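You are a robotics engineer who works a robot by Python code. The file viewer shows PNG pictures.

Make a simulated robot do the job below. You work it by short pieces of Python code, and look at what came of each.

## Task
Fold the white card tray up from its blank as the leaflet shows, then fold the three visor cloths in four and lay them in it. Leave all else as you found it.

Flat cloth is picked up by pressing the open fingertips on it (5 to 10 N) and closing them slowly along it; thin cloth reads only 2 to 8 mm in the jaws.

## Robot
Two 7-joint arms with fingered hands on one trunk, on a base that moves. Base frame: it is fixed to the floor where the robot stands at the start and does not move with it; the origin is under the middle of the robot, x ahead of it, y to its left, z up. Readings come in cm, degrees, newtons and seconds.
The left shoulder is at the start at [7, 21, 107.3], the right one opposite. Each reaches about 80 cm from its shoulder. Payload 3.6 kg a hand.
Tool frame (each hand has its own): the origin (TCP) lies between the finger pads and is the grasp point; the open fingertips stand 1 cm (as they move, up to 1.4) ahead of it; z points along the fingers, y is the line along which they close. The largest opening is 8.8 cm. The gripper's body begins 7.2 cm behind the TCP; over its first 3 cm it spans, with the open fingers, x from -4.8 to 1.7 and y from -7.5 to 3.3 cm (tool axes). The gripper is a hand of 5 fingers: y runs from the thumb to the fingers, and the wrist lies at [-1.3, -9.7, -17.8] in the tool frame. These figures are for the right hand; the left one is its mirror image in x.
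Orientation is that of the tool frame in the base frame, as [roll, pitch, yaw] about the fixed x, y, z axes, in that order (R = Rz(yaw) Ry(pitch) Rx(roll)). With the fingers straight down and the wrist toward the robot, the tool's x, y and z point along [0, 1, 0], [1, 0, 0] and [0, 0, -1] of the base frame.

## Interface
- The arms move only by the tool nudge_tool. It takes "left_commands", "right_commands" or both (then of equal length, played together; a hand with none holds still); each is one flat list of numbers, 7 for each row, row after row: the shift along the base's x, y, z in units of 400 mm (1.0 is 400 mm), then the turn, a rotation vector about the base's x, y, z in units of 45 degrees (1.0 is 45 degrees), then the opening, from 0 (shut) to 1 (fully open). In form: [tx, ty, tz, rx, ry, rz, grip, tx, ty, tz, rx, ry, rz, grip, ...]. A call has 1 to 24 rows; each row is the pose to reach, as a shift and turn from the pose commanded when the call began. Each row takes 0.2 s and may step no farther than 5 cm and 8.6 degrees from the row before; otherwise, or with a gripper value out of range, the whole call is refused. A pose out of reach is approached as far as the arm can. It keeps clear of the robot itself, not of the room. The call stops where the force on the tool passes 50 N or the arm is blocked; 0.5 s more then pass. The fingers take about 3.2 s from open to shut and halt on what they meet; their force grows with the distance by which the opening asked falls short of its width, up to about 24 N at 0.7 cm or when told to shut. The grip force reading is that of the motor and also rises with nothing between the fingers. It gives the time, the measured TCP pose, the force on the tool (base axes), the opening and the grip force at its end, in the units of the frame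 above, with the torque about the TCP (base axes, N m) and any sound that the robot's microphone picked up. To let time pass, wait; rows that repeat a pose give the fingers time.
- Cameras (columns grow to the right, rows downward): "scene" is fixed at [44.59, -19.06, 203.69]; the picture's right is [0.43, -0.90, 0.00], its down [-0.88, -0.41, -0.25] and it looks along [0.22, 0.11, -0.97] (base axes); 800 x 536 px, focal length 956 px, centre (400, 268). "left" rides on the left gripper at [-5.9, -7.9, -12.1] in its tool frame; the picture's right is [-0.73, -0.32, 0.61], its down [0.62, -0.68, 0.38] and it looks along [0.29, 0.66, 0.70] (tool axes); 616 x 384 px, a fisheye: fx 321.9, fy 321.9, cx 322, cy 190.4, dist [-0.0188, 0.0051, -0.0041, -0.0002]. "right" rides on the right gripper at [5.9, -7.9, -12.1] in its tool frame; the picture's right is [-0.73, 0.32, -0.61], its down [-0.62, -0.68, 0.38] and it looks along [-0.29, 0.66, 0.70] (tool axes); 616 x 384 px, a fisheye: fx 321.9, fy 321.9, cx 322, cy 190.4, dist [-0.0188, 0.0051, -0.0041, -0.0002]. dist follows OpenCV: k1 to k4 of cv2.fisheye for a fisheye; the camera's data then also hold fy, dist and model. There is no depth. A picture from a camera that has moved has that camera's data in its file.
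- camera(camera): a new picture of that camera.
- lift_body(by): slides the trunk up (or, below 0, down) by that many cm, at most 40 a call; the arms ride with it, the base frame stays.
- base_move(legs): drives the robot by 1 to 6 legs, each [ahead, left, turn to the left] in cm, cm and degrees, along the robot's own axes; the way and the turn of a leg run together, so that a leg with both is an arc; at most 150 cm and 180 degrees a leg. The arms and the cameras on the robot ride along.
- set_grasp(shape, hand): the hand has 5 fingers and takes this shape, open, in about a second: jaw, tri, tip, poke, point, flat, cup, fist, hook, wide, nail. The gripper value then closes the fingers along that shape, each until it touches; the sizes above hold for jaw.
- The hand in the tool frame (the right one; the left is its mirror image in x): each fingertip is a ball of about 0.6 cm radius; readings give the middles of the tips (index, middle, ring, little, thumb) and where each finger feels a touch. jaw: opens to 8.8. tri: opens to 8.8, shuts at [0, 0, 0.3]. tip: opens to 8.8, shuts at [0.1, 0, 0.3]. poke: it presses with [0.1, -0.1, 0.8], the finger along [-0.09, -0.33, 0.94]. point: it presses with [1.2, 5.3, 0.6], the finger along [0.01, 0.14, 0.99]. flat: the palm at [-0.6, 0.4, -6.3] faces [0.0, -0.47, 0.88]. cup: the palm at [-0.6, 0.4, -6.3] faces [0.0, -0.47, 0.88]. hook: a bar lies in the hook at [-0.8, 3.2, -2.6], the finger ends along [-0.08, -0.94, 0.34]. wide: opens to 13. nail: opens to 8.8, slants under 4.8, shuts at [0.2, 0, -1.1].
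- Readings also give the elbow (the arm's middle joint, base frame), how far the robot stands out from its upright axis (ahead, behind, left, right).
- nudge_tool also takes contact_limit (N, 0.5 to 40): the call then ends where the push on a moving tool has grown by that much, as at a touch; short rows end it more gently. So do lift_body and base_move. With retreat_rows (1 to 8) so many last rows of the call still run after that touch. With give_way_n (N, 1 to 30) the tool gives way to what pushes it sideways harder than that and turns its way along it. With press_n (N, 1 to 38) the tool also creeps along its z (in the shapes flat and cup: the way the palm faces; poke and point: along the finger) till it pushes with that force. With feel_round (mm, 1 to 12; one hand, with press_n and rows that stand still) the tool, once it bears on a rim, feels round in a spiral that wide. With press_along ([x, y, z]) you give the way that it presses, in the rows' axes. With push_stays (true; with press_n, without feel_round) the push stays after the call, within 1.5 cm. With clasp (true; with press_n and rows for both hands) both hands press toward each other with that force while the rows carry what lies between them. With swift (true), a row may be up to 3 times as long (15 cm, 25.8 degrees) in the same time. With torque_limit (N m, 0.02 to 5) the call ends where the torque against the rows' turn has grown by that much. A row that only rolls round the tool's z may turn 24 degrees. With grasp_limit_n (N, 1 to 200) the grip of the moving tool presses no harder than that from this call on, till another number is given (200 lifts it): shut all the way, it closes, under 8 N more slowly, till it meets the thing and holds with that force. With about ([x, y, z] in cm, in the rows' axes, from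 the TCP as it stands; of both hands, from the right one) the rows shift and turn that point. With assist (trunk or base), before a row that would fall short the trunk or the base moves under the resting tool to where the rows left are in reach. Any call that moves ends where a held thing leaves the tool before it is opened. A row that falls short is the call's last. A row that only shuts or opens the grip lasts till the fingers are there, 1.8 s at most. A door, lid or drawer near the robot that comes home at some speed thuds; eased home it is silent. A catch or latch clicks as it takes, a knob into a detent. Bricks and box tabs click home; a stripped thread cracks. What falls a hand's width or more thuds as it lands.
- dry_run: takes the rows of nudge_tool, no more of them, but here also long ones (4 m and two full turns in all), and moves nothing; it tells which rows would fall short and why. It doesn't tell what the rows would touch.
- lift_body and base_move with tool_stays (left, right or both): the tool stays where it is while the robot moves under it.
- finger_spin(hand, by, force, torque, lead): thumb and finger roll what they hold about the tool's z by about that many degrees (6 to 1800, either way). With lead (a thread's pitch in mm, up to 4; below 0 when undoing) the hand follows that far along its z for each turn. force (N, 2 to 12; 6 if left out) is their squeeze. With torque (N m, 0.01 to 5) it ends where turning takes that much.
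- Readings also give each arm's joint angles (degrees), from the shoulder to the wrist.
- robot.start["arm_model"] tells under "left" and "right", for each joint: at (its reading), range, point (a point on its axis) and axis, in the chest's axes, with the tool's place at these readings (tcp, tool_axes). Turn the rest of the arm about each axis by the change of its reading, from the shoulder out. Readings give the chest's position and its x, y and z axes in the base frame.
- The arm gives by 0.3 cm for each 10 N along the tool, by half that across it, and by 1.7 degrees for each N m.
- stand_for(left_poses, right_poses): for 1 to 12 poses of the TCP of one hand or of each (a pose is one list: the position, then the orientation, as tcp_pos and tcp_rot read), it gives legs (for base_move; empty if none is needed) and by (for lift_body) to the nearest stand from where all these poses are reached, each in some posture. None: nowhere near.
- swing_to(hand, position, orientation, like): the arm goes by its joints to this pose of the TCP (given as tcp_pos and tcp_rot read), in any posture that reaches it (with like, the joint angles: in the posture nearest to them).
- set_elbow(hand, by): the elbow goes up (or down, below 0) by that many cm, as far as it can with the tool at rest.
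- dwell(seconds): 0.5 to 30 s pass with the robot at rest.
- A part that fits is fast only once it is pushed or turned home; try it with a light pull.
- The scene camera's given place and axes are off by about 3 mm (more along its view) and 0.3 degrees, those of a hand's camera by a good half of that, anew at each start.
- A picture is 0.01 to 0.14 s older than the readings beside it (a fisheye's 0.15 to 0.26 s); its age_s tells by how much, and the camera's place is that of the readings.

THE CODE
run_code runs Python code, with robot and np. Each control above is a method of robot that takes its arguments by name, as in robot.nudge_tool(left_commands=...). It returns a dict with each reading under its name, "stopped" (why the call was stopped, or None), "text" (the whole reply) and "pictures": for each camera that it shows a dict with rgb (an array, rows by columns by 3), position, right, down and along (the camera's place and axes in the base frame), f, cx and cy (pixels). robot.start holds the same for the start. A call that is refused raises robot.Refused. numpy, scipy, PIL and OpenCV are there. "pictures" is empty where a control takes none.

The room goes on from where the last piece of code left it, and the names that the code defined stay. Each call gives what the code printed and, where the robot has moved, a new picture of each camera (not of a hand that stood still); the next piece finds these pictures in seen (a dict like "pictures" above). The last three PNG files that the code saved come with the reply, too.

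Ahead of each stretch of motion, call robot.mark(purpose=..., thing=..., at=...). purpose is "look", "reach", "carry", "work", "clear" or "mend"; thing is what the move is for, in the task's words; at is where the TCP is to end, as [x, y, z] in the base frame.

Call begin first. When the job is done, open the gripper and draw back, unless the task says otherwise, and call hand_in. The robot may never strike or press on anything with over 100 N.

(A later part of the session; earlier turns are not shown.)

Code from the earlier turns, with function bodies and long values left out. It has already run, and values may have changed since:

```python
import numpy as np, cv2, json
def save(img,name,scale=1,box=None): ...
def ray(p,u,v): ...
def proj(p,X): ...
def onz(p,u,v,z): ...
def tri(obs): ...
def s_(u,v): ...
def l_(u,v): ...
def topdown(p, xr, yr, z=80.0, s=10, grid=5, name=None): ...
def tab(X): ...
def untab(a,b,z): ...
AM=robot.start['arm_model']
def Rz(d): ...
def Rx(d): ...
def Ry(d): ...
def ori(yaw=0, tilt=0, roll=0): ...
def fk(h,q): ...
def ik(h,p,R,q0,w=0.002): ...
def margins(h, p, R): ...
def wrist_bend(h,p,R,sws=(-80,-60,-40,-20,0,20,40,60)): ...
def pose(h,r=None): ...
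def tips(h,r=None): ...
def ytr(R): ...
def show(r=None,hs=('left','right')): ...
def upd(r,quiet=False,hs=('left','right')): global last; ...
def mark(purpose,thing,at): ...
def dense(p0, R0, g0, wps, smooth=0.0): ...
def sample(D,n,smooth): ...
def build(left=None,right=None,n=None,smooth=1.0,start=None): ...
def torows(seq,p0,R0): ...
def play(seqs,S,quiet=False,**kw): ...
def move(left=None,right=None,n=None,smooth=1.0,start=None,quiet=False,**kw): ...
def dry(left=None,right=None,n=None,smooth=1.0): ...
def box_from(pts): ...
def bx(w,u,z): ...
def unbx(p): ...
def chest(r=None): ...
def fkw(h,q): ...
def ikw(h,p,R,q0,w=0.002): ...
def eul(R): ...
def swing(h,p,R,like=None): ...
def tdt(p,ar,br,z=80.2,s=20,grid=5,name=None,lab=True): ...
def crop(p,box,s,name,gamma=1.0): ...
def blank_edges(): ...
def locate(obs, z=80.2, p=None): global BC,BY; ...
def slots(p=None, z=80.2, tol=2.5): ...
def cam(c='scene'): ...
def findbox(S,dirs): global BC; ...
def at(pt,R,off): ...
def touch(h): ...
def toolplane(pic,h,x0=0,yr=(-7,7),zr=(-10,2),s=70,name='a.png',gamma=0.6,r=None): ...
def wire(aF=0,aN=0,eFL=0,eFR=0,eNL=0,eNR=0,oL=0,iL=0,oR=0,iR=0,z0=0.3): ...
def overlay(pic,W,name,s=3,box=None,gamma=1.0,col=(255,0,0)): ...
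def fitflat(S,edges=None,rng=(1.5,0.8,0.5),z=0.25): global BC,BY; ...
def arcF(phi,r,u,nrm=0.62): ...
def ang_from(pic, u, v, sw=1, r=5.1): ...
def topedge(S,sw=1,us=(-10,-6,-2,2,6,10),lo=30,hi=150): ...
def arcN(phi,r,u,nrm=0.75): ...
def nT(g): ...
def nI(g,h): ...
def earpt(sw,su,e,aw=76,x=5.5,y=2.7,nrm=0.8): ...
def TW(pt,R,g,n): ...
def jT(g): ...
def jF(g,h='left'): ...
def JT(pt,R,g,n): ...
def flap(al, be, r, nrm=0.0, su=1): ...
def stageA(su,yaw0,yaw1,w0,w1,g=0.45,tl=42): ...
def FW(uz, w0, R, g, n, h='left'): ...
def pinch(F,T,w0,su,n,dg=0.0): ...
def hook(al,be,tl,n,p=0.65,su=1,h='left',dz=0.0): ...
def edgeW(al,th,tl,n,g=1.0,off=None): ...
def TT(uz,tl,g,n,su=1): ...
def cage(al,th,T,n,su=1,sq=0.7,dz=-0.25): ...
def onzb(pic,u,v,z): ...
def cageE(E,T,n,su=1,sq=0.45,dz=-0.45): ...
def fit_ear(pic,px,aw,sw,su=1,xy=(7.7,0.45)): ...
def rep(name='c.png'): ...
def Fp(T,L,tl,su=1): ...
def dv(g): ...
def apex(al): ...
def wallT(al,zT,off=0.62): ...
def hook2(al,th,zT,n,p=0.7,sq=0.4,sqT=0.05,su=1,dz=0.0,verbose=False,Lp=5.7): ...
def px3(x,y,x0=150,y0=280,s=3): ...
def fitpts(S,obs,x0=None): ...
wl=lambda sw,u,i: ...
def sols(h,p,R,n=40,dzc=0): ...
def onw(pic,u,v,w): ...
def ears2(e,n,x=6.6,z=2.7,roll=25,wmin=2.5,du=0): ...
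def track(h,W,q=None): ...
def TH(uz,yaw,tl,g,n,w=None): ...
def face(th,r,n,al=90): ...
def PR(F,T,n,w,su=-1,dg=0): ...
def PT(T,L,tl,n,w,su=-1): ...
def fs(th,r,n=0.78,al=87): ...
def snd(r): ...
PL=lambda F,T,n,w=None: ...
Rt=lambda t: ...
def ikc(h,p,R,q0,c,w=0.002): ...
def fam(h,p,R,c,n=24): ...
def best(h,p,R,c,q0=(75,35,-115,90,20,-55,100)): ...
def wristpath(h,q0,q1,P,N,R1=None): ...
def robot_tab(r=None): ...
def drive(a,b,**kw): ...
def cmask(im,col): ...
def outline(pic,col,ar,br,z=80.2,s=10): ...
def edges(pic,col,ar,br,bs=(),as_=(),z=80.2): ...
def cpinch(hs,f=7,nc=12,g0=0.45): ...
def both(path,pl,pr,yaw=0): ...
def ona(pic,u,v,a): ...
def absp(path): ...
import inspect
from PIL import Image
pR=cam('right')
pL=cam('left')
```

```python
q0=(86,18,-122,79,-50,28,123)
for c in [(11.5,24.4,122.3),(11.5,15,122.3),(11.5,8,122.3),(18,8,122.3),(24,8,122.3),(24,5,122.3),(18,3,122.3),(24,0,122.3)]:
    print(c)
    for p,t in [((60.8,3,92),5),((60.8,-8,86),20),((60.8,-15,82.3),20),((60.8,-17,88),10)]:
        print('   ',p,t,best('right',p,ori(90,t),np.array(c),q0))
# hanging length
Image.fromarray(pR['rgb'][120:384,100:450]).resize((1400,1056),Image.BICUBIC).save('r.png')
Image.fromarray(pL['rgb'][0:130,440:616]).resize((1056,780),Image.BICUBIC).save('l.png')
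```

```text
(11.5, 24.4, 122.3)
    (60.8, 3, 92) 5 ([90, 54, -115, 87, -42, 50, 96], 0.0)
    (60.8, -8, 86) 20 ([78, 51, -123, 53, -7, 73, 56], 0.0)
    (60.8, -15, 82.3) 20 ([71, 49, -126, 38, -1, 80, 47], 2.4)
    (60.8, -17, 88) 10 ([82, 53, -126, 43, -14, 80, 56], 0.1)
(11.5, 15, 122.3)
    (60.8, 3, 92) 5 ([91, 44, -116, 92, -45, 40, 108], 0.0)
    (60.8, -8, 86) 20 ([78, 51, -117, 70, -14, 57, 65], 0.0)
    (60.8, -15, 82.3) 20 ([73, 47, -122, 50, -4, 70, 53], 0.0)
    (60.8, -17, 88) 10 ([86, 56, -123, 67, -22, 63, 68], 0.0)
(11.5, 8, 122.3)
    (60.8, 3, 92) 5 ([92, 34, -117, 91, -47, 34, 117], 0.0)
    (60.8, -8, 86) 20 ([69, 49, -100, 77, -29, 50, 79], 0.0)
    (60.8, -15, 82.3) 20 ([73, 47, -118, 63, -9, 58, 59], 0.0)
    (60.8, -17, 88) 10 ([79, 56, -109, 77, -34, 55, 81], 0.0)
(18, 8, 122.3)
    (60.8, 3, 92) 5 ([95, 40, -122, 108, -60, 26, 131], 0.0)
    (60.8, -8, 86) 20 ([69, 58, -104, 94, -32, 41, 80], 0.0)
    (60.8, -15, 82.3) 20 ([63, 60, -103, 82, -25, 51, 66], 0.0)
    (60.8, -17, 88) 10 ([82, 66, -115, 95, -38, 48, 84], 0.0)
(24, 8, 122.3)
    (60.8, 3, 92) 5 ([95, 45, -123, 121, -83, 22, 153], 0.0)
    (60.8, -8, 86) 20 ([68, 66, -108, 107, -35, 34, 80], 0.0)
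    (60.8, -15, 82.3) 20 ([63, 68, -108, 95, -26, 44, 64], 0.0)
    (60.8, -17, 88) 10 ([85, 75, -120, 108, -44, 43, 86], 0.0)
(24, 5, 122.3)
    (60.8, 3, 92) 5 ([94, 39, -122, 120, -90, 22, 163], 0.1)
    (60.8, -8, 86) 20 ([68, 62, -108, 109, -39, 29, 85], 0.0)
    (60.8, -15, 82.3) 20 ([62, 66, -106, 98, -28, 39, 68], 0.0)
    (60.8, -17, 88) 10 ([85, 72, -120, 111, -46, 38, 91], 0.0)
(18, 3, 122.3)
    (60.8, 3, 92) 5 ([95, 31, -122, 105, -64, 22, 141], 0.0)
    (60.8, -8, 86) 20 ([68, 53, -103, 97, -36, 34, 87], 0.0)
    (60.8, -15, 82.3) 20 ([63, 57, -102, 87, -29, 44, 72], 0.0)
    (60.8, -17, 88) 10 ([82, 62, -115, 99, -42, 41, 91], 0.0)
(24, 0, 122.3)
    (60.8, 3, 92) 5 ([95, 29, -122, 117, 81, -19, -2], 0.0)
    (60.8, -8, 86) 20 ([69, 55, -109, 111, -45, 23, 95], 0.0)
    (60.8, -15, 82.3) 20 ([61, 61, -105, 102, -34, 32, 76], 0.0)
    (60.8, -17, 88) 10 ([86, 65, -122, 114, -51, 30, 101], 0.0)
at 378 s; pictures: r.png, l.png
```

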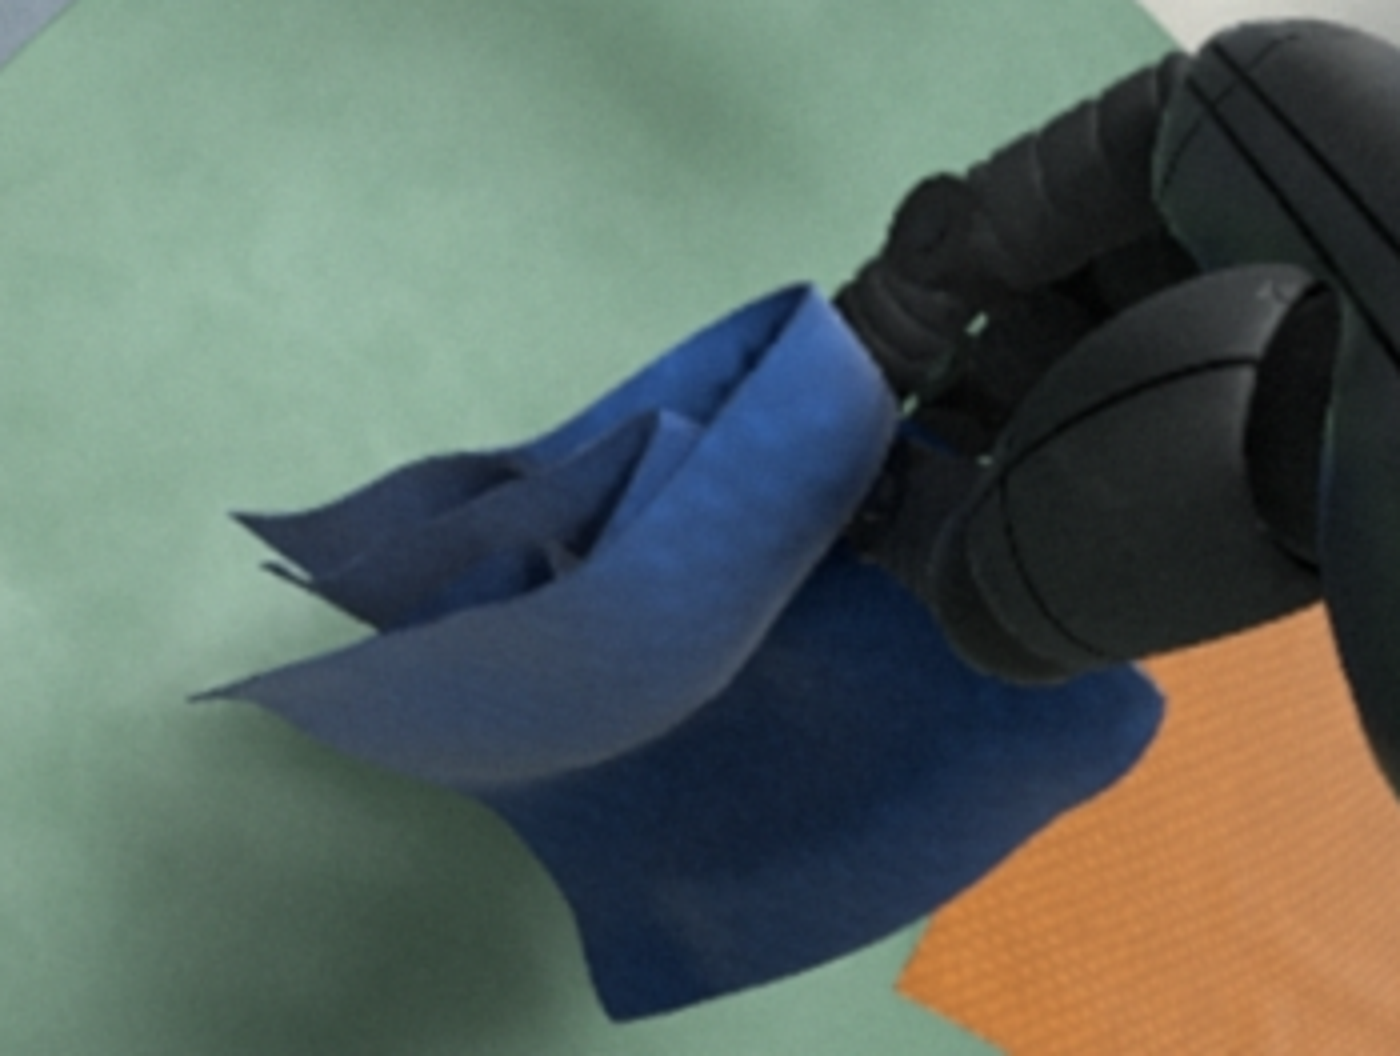

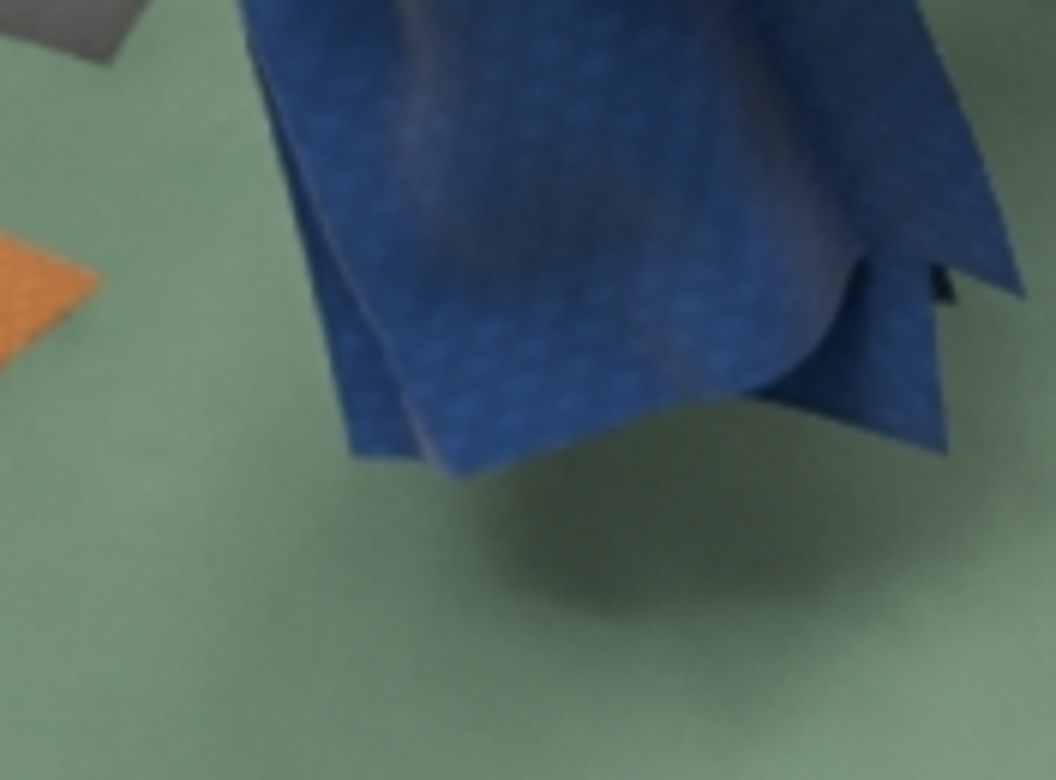

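```python
mark('carry','blue visor cloth',(60.8,-15,82.3))
r=drive(11.3,7.5)
show()
pR=cam('right'); pL=cam('left')
Image.fromarray(np.vstack([pL['rgb'],pR['rgb']])).resize((924,1152)).save('h.png')
```

```text
t 380.2 stopped None | robot [7.78, 10.67, 20.6] chest z 122.31
  left [56.98 28.7  95.97] [-9.9  0.  -0.2] F [-0.3  0.2 -0.6] w 3.81 gf 0.1 elb [ 33.  55. 124.] q [104, 65, -124, 130, 42, -53, 74]
  right [60.83  6.79 95.51] [89.9  0.  -0.1] F [-1.  -0.5 -0.4] w 0.34 gf 24.1 elb [ 47. -21. 131.] q [110, 18, -137, 92, -19, 26, 109]
SOUND []
(array([11.03669358,  7.25042722]), 0.0)
t 380.2 stopped None | robot [7.78, 10.67, 20.6] chest z 122.31
  left [56.98 28.7  95.97] [-9.9  0.  -0.2] F [-0.3  0.2 -0.6] w 3.81 gf 0.1 elb [ 33.  55. 124.] q [104, 65, -124, 130, 42, -53, 74]
  right [60.83  6.79 95.51] [89.9  0.  -0.1] F [-1.  -0.5 -0.4] w 0.34 gf 24.1 elb [ 47. -21. 131.] q [110, 18, -137, 92, -19, 26, 109]
at 380 s; pictures: scene, right, left, h.png
```

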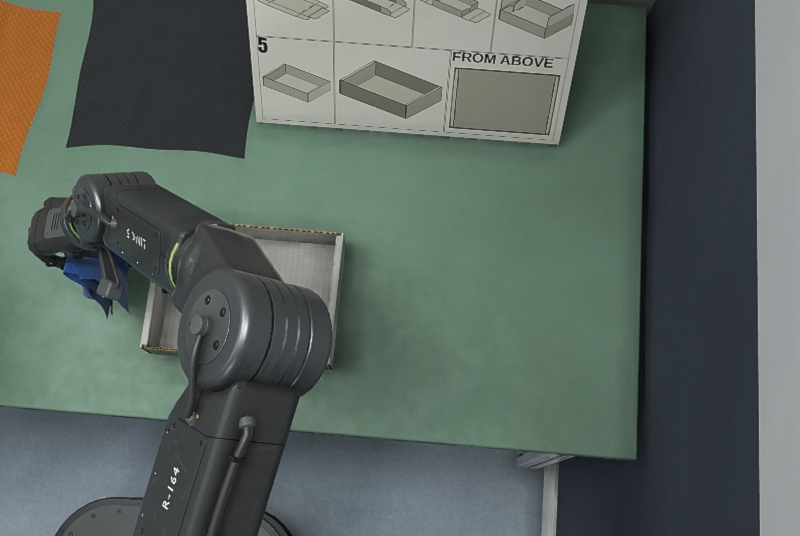

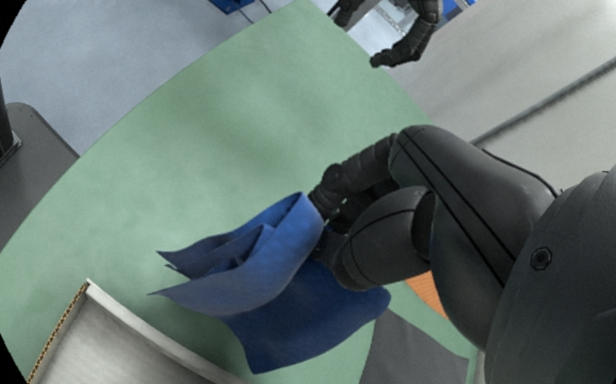

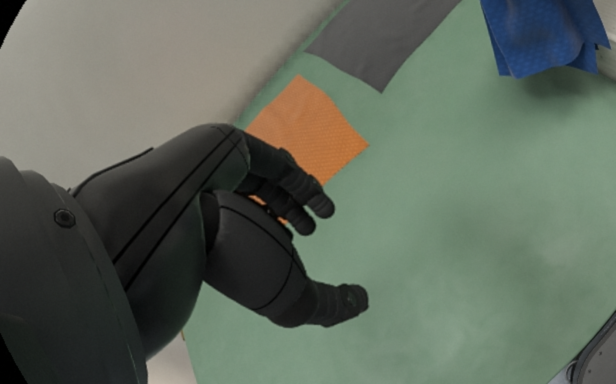

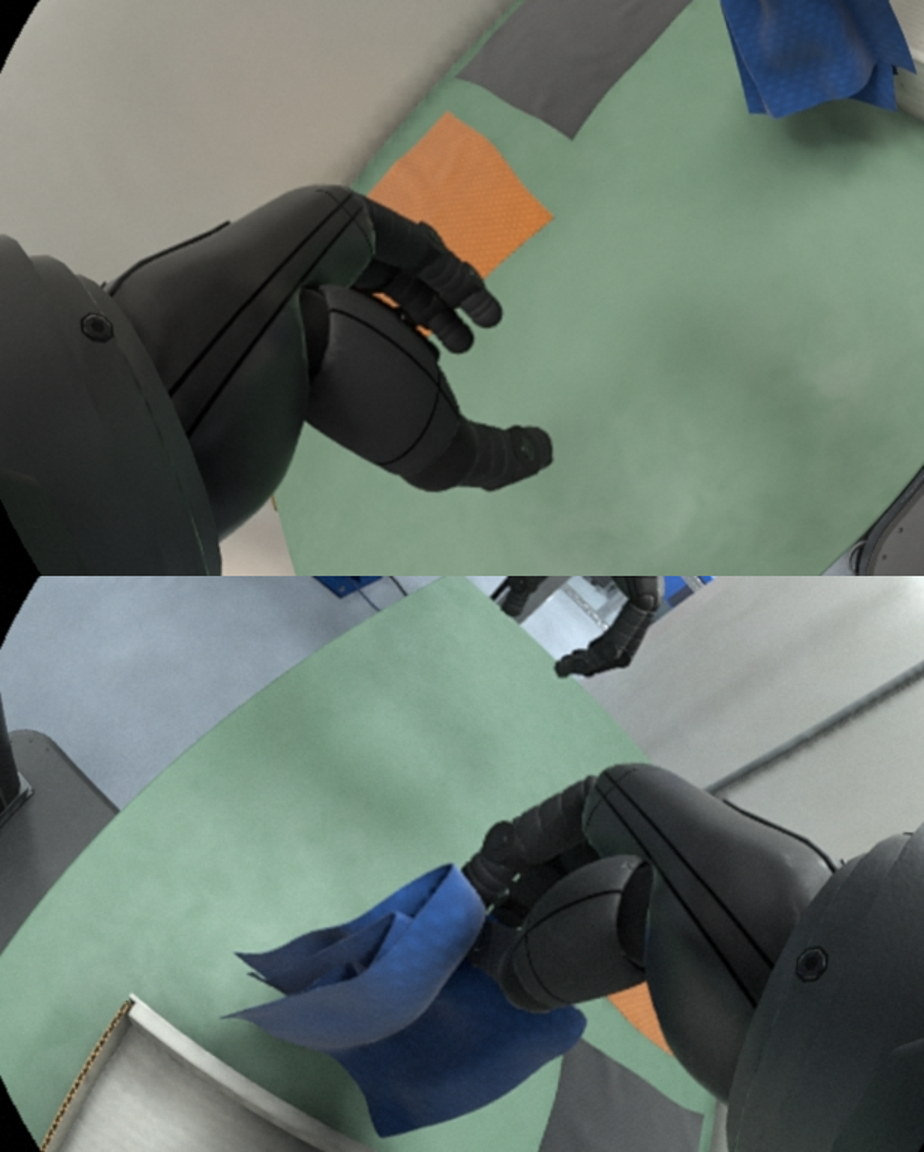

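```python
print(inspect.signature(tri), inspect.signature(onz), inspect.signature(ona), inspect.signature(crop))
pS=cam('scene')
crop(pS,(40,230,180,340),8,'s.png',0.7)
crop(pL,(460,0,616,110),7,'l.png',0.7)
```

```text
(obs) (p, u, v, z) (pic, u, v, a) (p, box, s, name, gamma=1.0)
at 380 s; pictures: s.png, l.png
```

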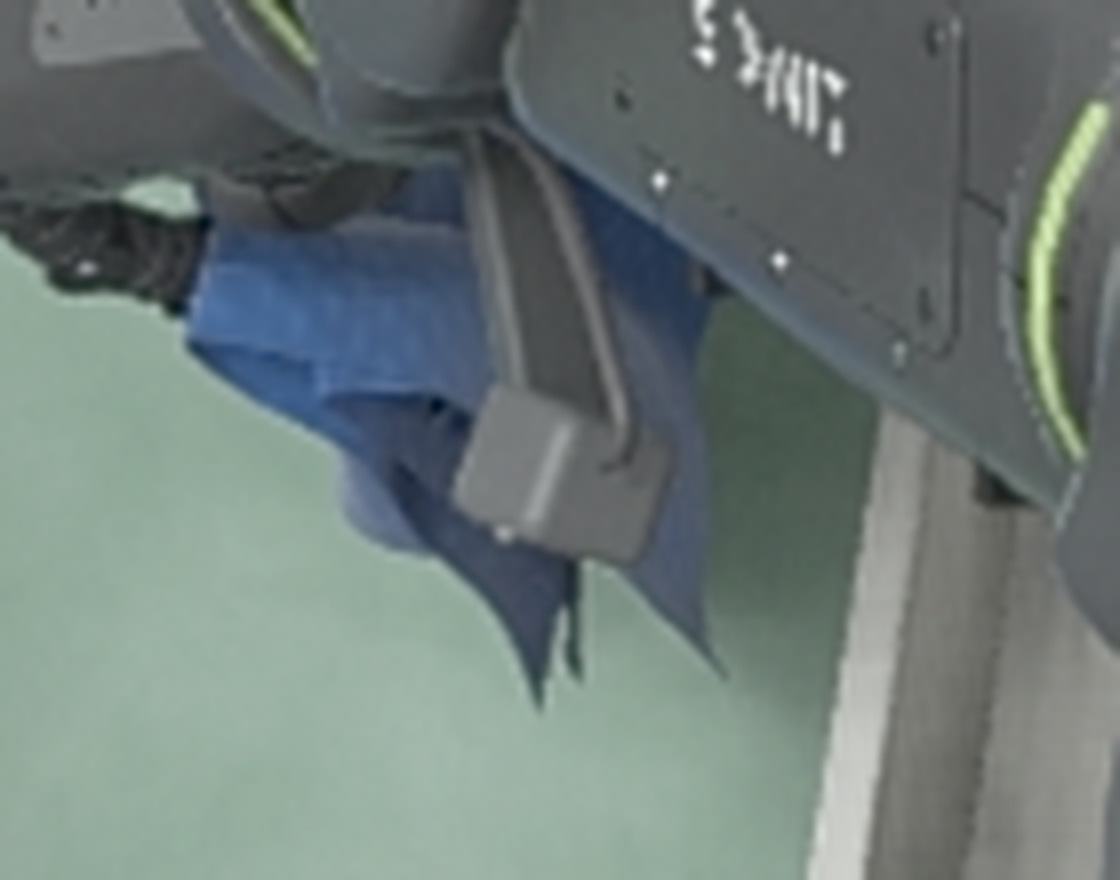

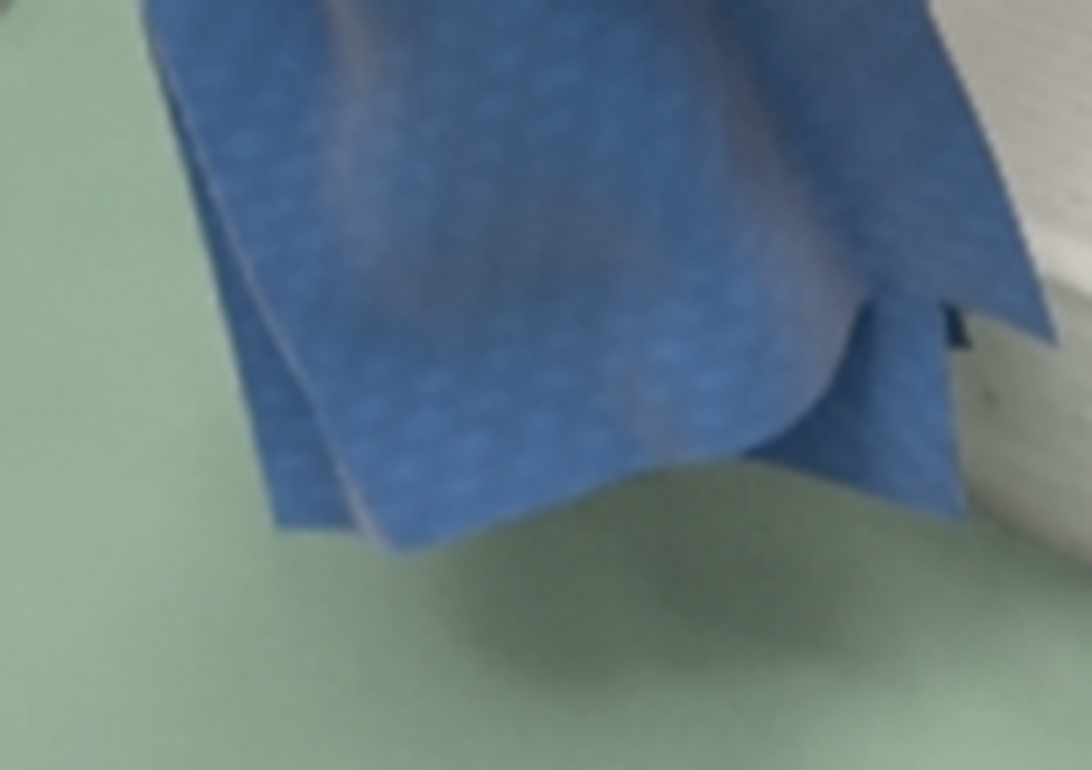

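```python
def T(obs):
    o=tri(obs)
    return o
print(T([(pS,40+540/8,230+712/8),(pR,157,251),(pL,460+1055/7,345/7)]))
print(T([(pS,40+727/8,230+682/8),(pR,148,295)]))
print(T([(pR,253,373),(pL,460+278/7,528/7)]))
print(T([(pS,40+578/8,230+680/8),(pR,165,265)]))
print(T([(pS,40+187/8,230+345/8),(pR,301,192)]))
```

```text
(array([49.98092235, 23.39883242, 88.33056964]), [0.12, 0.12, 0.01])
(array([51.78805585, 21.90491814, 85.55187506]), [0.06, 0.06])
(array([65.85972396, 27.96898296, 73.64131471]), [0.47, 0.47])
(array([50.80809472, 24.15061359, 85.41442533]), [0.1, 0.1])
(array([51.97891374, 26.80402441, 98.2590521 ]), [0.07, 0.07])
at 380 s; pictures: none, as the robot has not moved
```

```python
A=61.0
W=[(np.array([A,4.5,92.6]),ori(90,3),0.0,-3),(np.array([A,-1.5,91.0]),ori(90,12),0.0,-4),(np.array([A,-7.0,87.3]),ori(90,22),0.0,-4)]
W2=[(np.array([A,-11.0,84.3]),ori(90,24),0.0,-3),(np.array([A,-14.5,82.4]),ori(90,20),0.0,-3)]
d=dry(right=W+W2)
if d['text'].startswith('every'):
    r=move(right=W)
    pR=cam('right'); pL=cam('left')
    Image.fromarray(np.vstack([pL['rgb'],pR['rgb']])).resize((924,1152)).save('h.png')
```

```text
17 rows: every row is in reach
right fingertips at the last pose, as now bent (base frame): [[61.2, 7.6, 82.4], [62.5, 9.3, 82.5], [64.2, 8.9, 82.5], [65.5, 9.2, 83.5], [62.3, 8.2, 82.9]]
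t 383.2 stopped None | robot [7.78, 10.68, 20.6] chest z 122.31
  * right joints allow a turn about the tool's z of [250.0, -260.0]
  right [60.93 -7.15 87.35] [90.1 22.1  0.2] F [-0.4 -0.9 -1.2] w 0.37 gf 24.2 elb [ 41. -34. 117.] q [80, 46, -116, 79, -13, 46, 70]
at 383 s; pictures: scene, right, h.png
```

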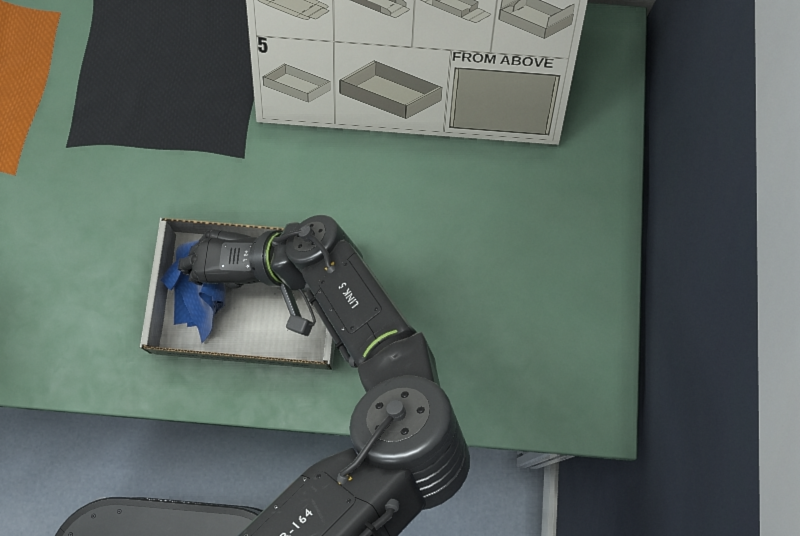

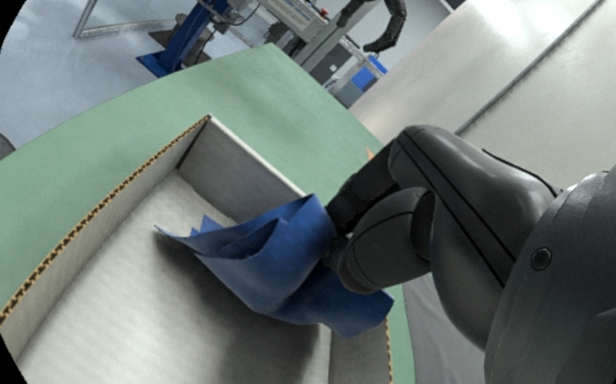

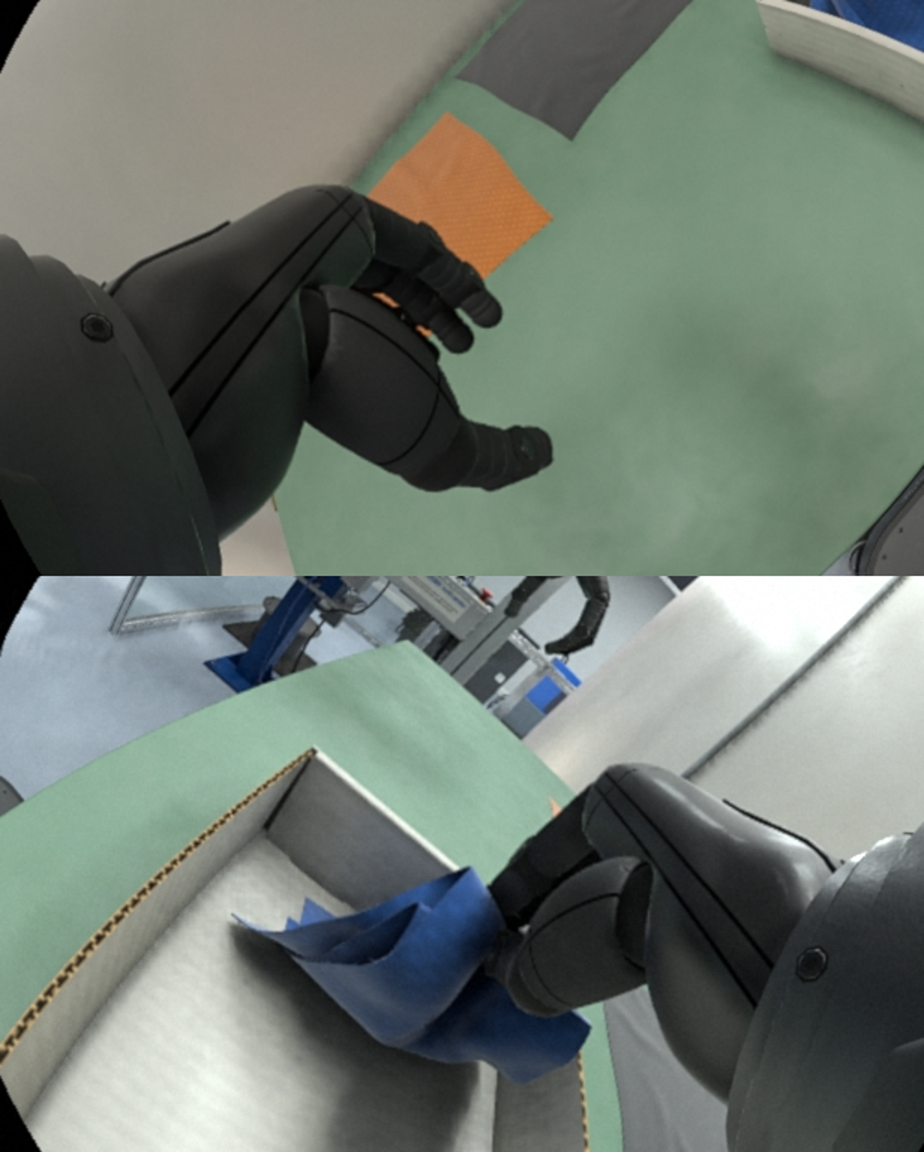

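```python
pS=cam('scene'); pR=cam('right')
crop(pS,(130,210,270,365),6,'s.png',0.8)
crop(pR,(120,150,420,370),4,'r.png',0.7)
```

```text
at 383 s; pictures: s.png, r.png
```

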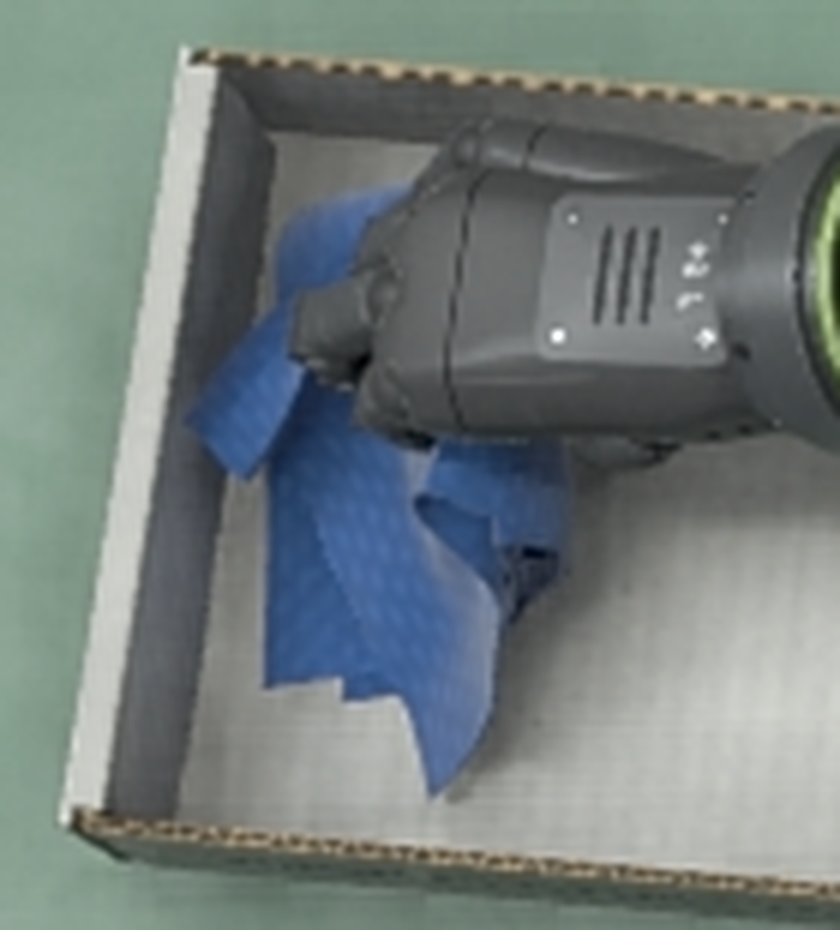

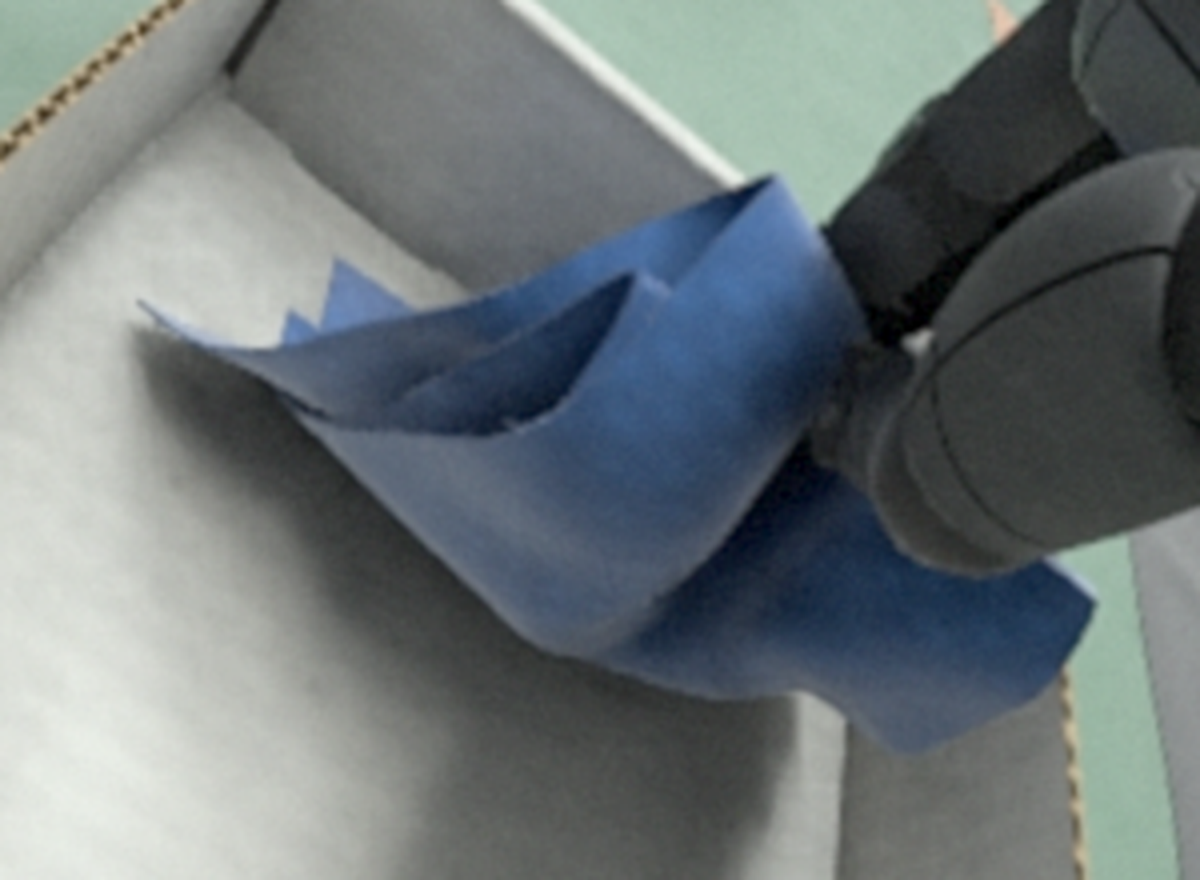

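```python
W2=[(np.array([A,-11.5,84.8]),ori(90,24),0.0,-4),(np.array([A,-15.2,82.5]),ori(90,22),0.0,-4)]
r=move(right=W2)
pS=cam('scene'); pR=cam('right')
crop(pS,(130,210,360,375),5,'s.png',0.8)
crop(pR,(100,120,450,384),3,'r.png',0.7)
touch('right'); print(np.round(tips('right'),2).tolist())
```

```text
t 385.6 stopped None | robot [7.78, 10.68, 20.6] chest z 122.31
  * right joints allow a turn about the tool's z of [250.0, -30.0]
  right [ 61.05 -15.19  82.47] [89.8 22.2 -0.2] F [-0.9 -0.9  0.5] w 0.4 gf 24.2 elb [ 39. -35. 114.] q [70, 47, -113, 62, -11, 59, 60]
  no touch
[[60.86, -14.89, 82.6], [61.96, -13.73, 82.49], [63.3, -14.76, 82.68], [64.68, -15.2, 83.56], [61.99, -14.77, 83.1]]
at 386 s; pictures: scene, right, s.png, r.png
```

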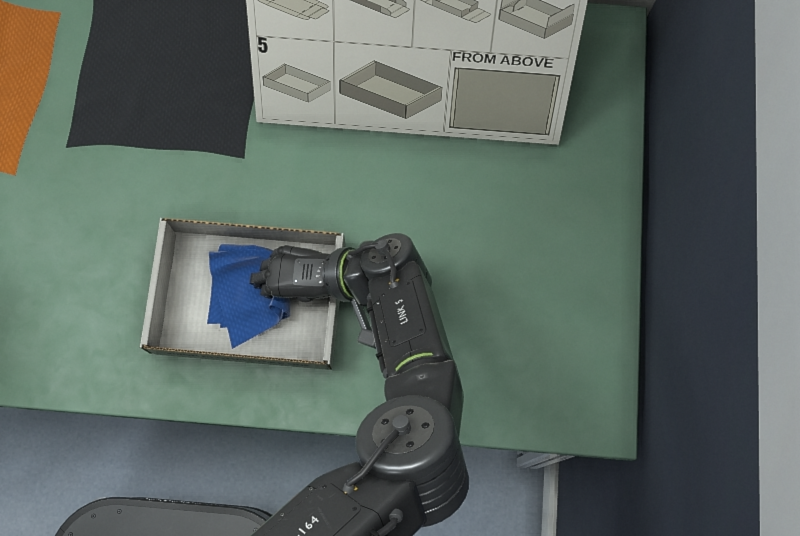

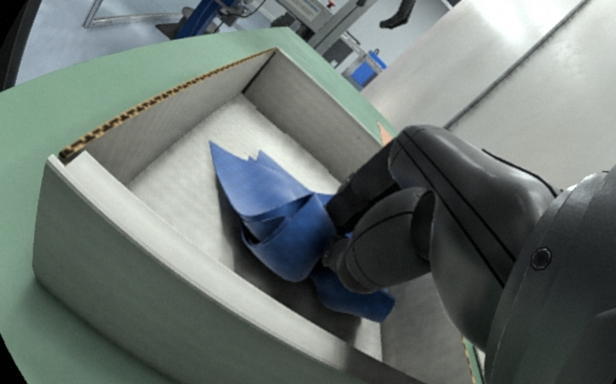

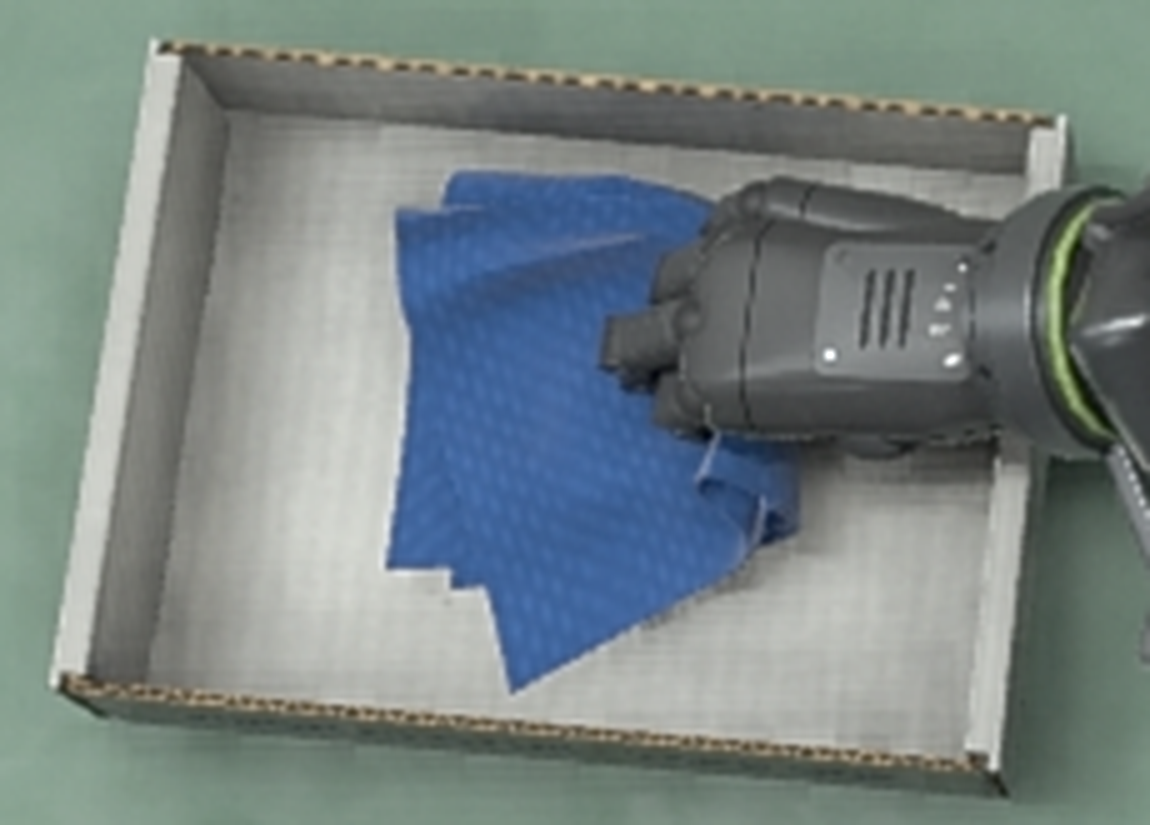

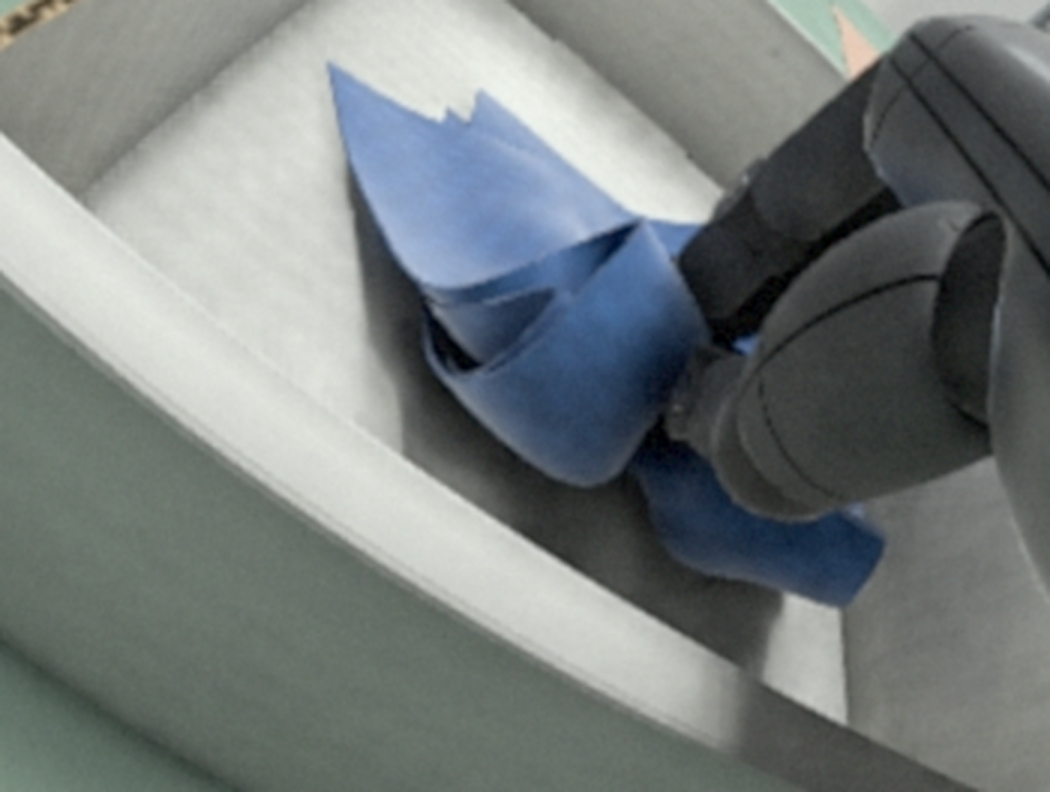

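```python
mark('clear','blue visor cloth',(61,-20.5,92))
W3=[(np.array([A,-15.4,82.6]),ori(90,19),0.18,-3),(np.array([A,-15.8,82.8]),ori(90,15),0.30,-3),(np.array([A,-17.3,83.3]),ori(90,9),0.30,-3),(np.array([A,-18.8,85.2]),ori(90,4),0.30,-3),(np.array([A,-20.2,88.3]),ori(90,0),0.35,-2),(np.array([A,-20.5,92.5]),ori(88,0),0.45,-2)]
d=dry(right=W3)
if d['text'].startswith('every'):
    r=move(right=W3)
    pS=cam('scene'); pR=cam('right')
    crop(pS,(130,210,360,375),5,'s.png',0.8)
    crop(pR,(100,120,450,384),3,'r.png',0.7)
```

```text
16 rows: every row is in reach
right fingertips at the last pose, as now bent (base frame): [[64.0, 2.5, 92.4], [64.7, 3.9, 92.0], [66.3, 3.4, 92.5], [67.5, 3.9, 93.5], [64.9, 3.1, 92.9]]
t 389.9 stopped None | robot [7.78, 10.68, 20.6] chest z 122.36
  * right joints allow a turn about the tool's z of [40.0, -50.0]
  right [ 61.01 -20.49  92.48] [88.  -0.4 -0.2] F [-0.9 -0.4 -0.8] w 3.81 gf 0.0 elb [ 37. -39. 123.] q [97, 58, -123, 85, -42, 53, 94]
at 390 s; pictures: scene, right, s.png, r.png
```

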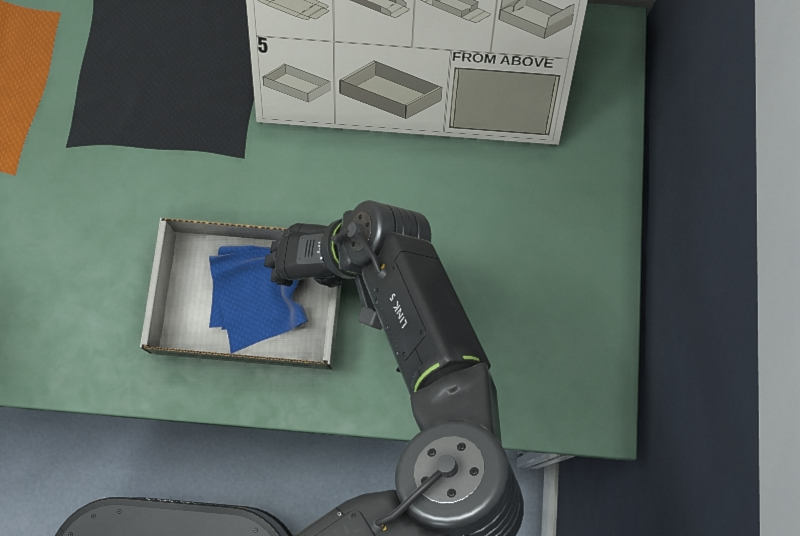

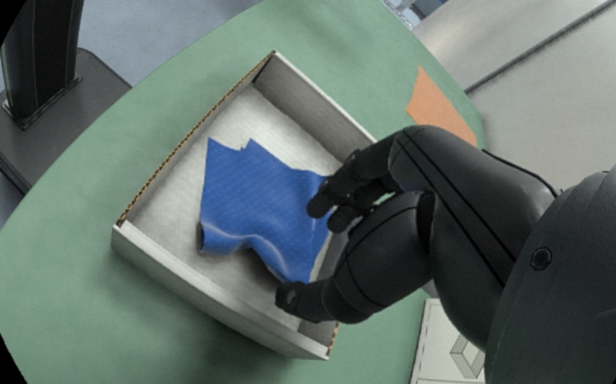

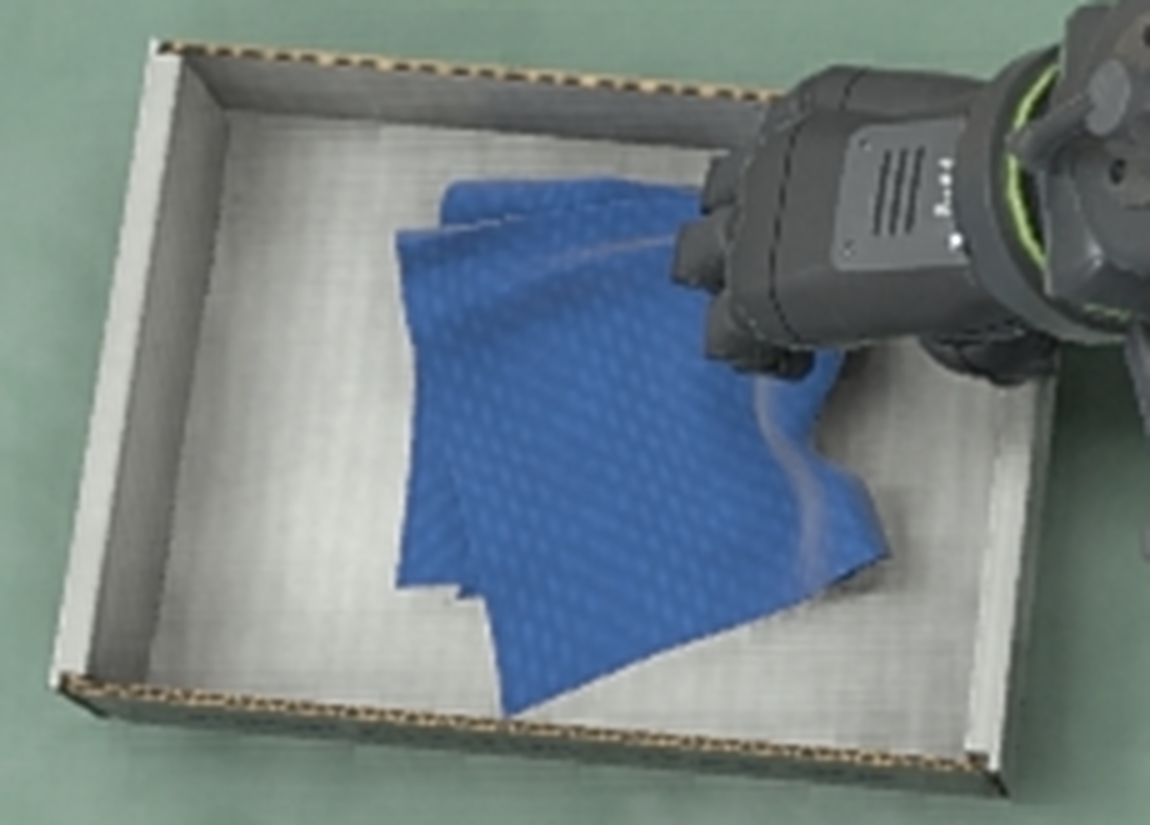

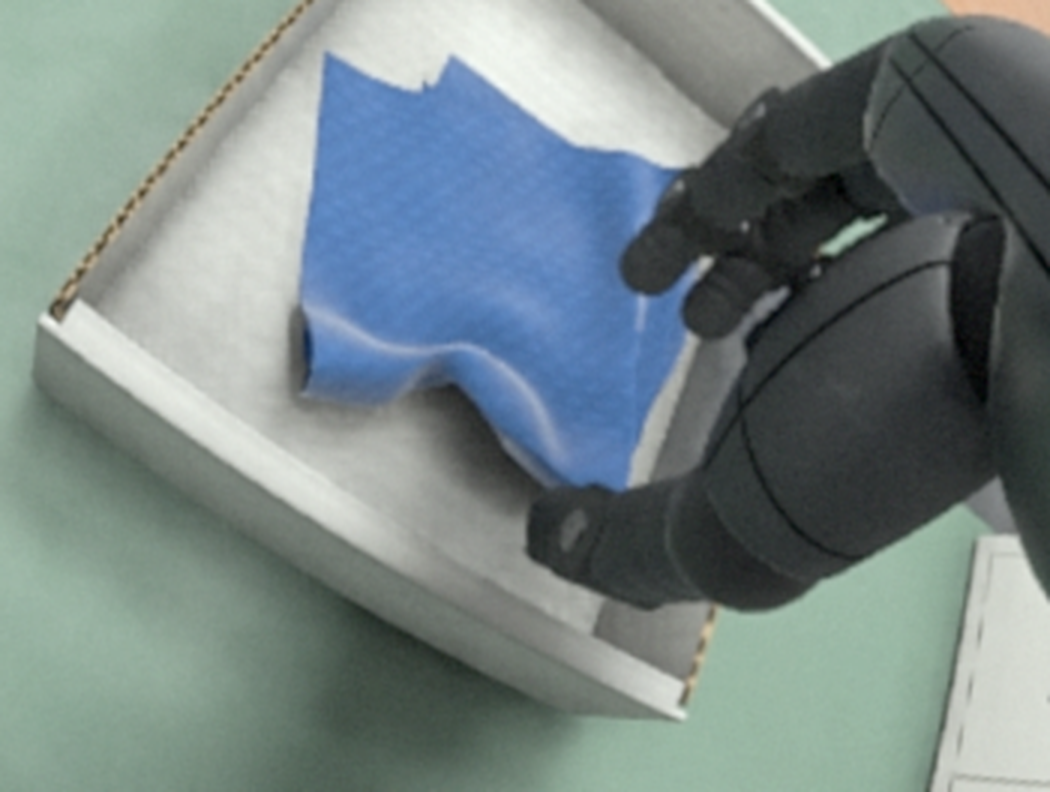

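```python
a=tdt(pR,(50,72),(-25,2),z=80.5,s=32,grid=2); b=tdt(pS,(50,72),(-25,2),z=80.5,s=32,grid=2)
Image.fromarray(np.vstack([a,b])).save('m.png')
m,Aa,Bb=outline(pR,'blue',(50,72),(-25,2),80.5)
print(m.sum()*abs(Aa[1]-Aa[0])*abs(Bb[1]-Bb[0]))
```

```text
132.2599999999926
at 390 s; pictures: m.png
```

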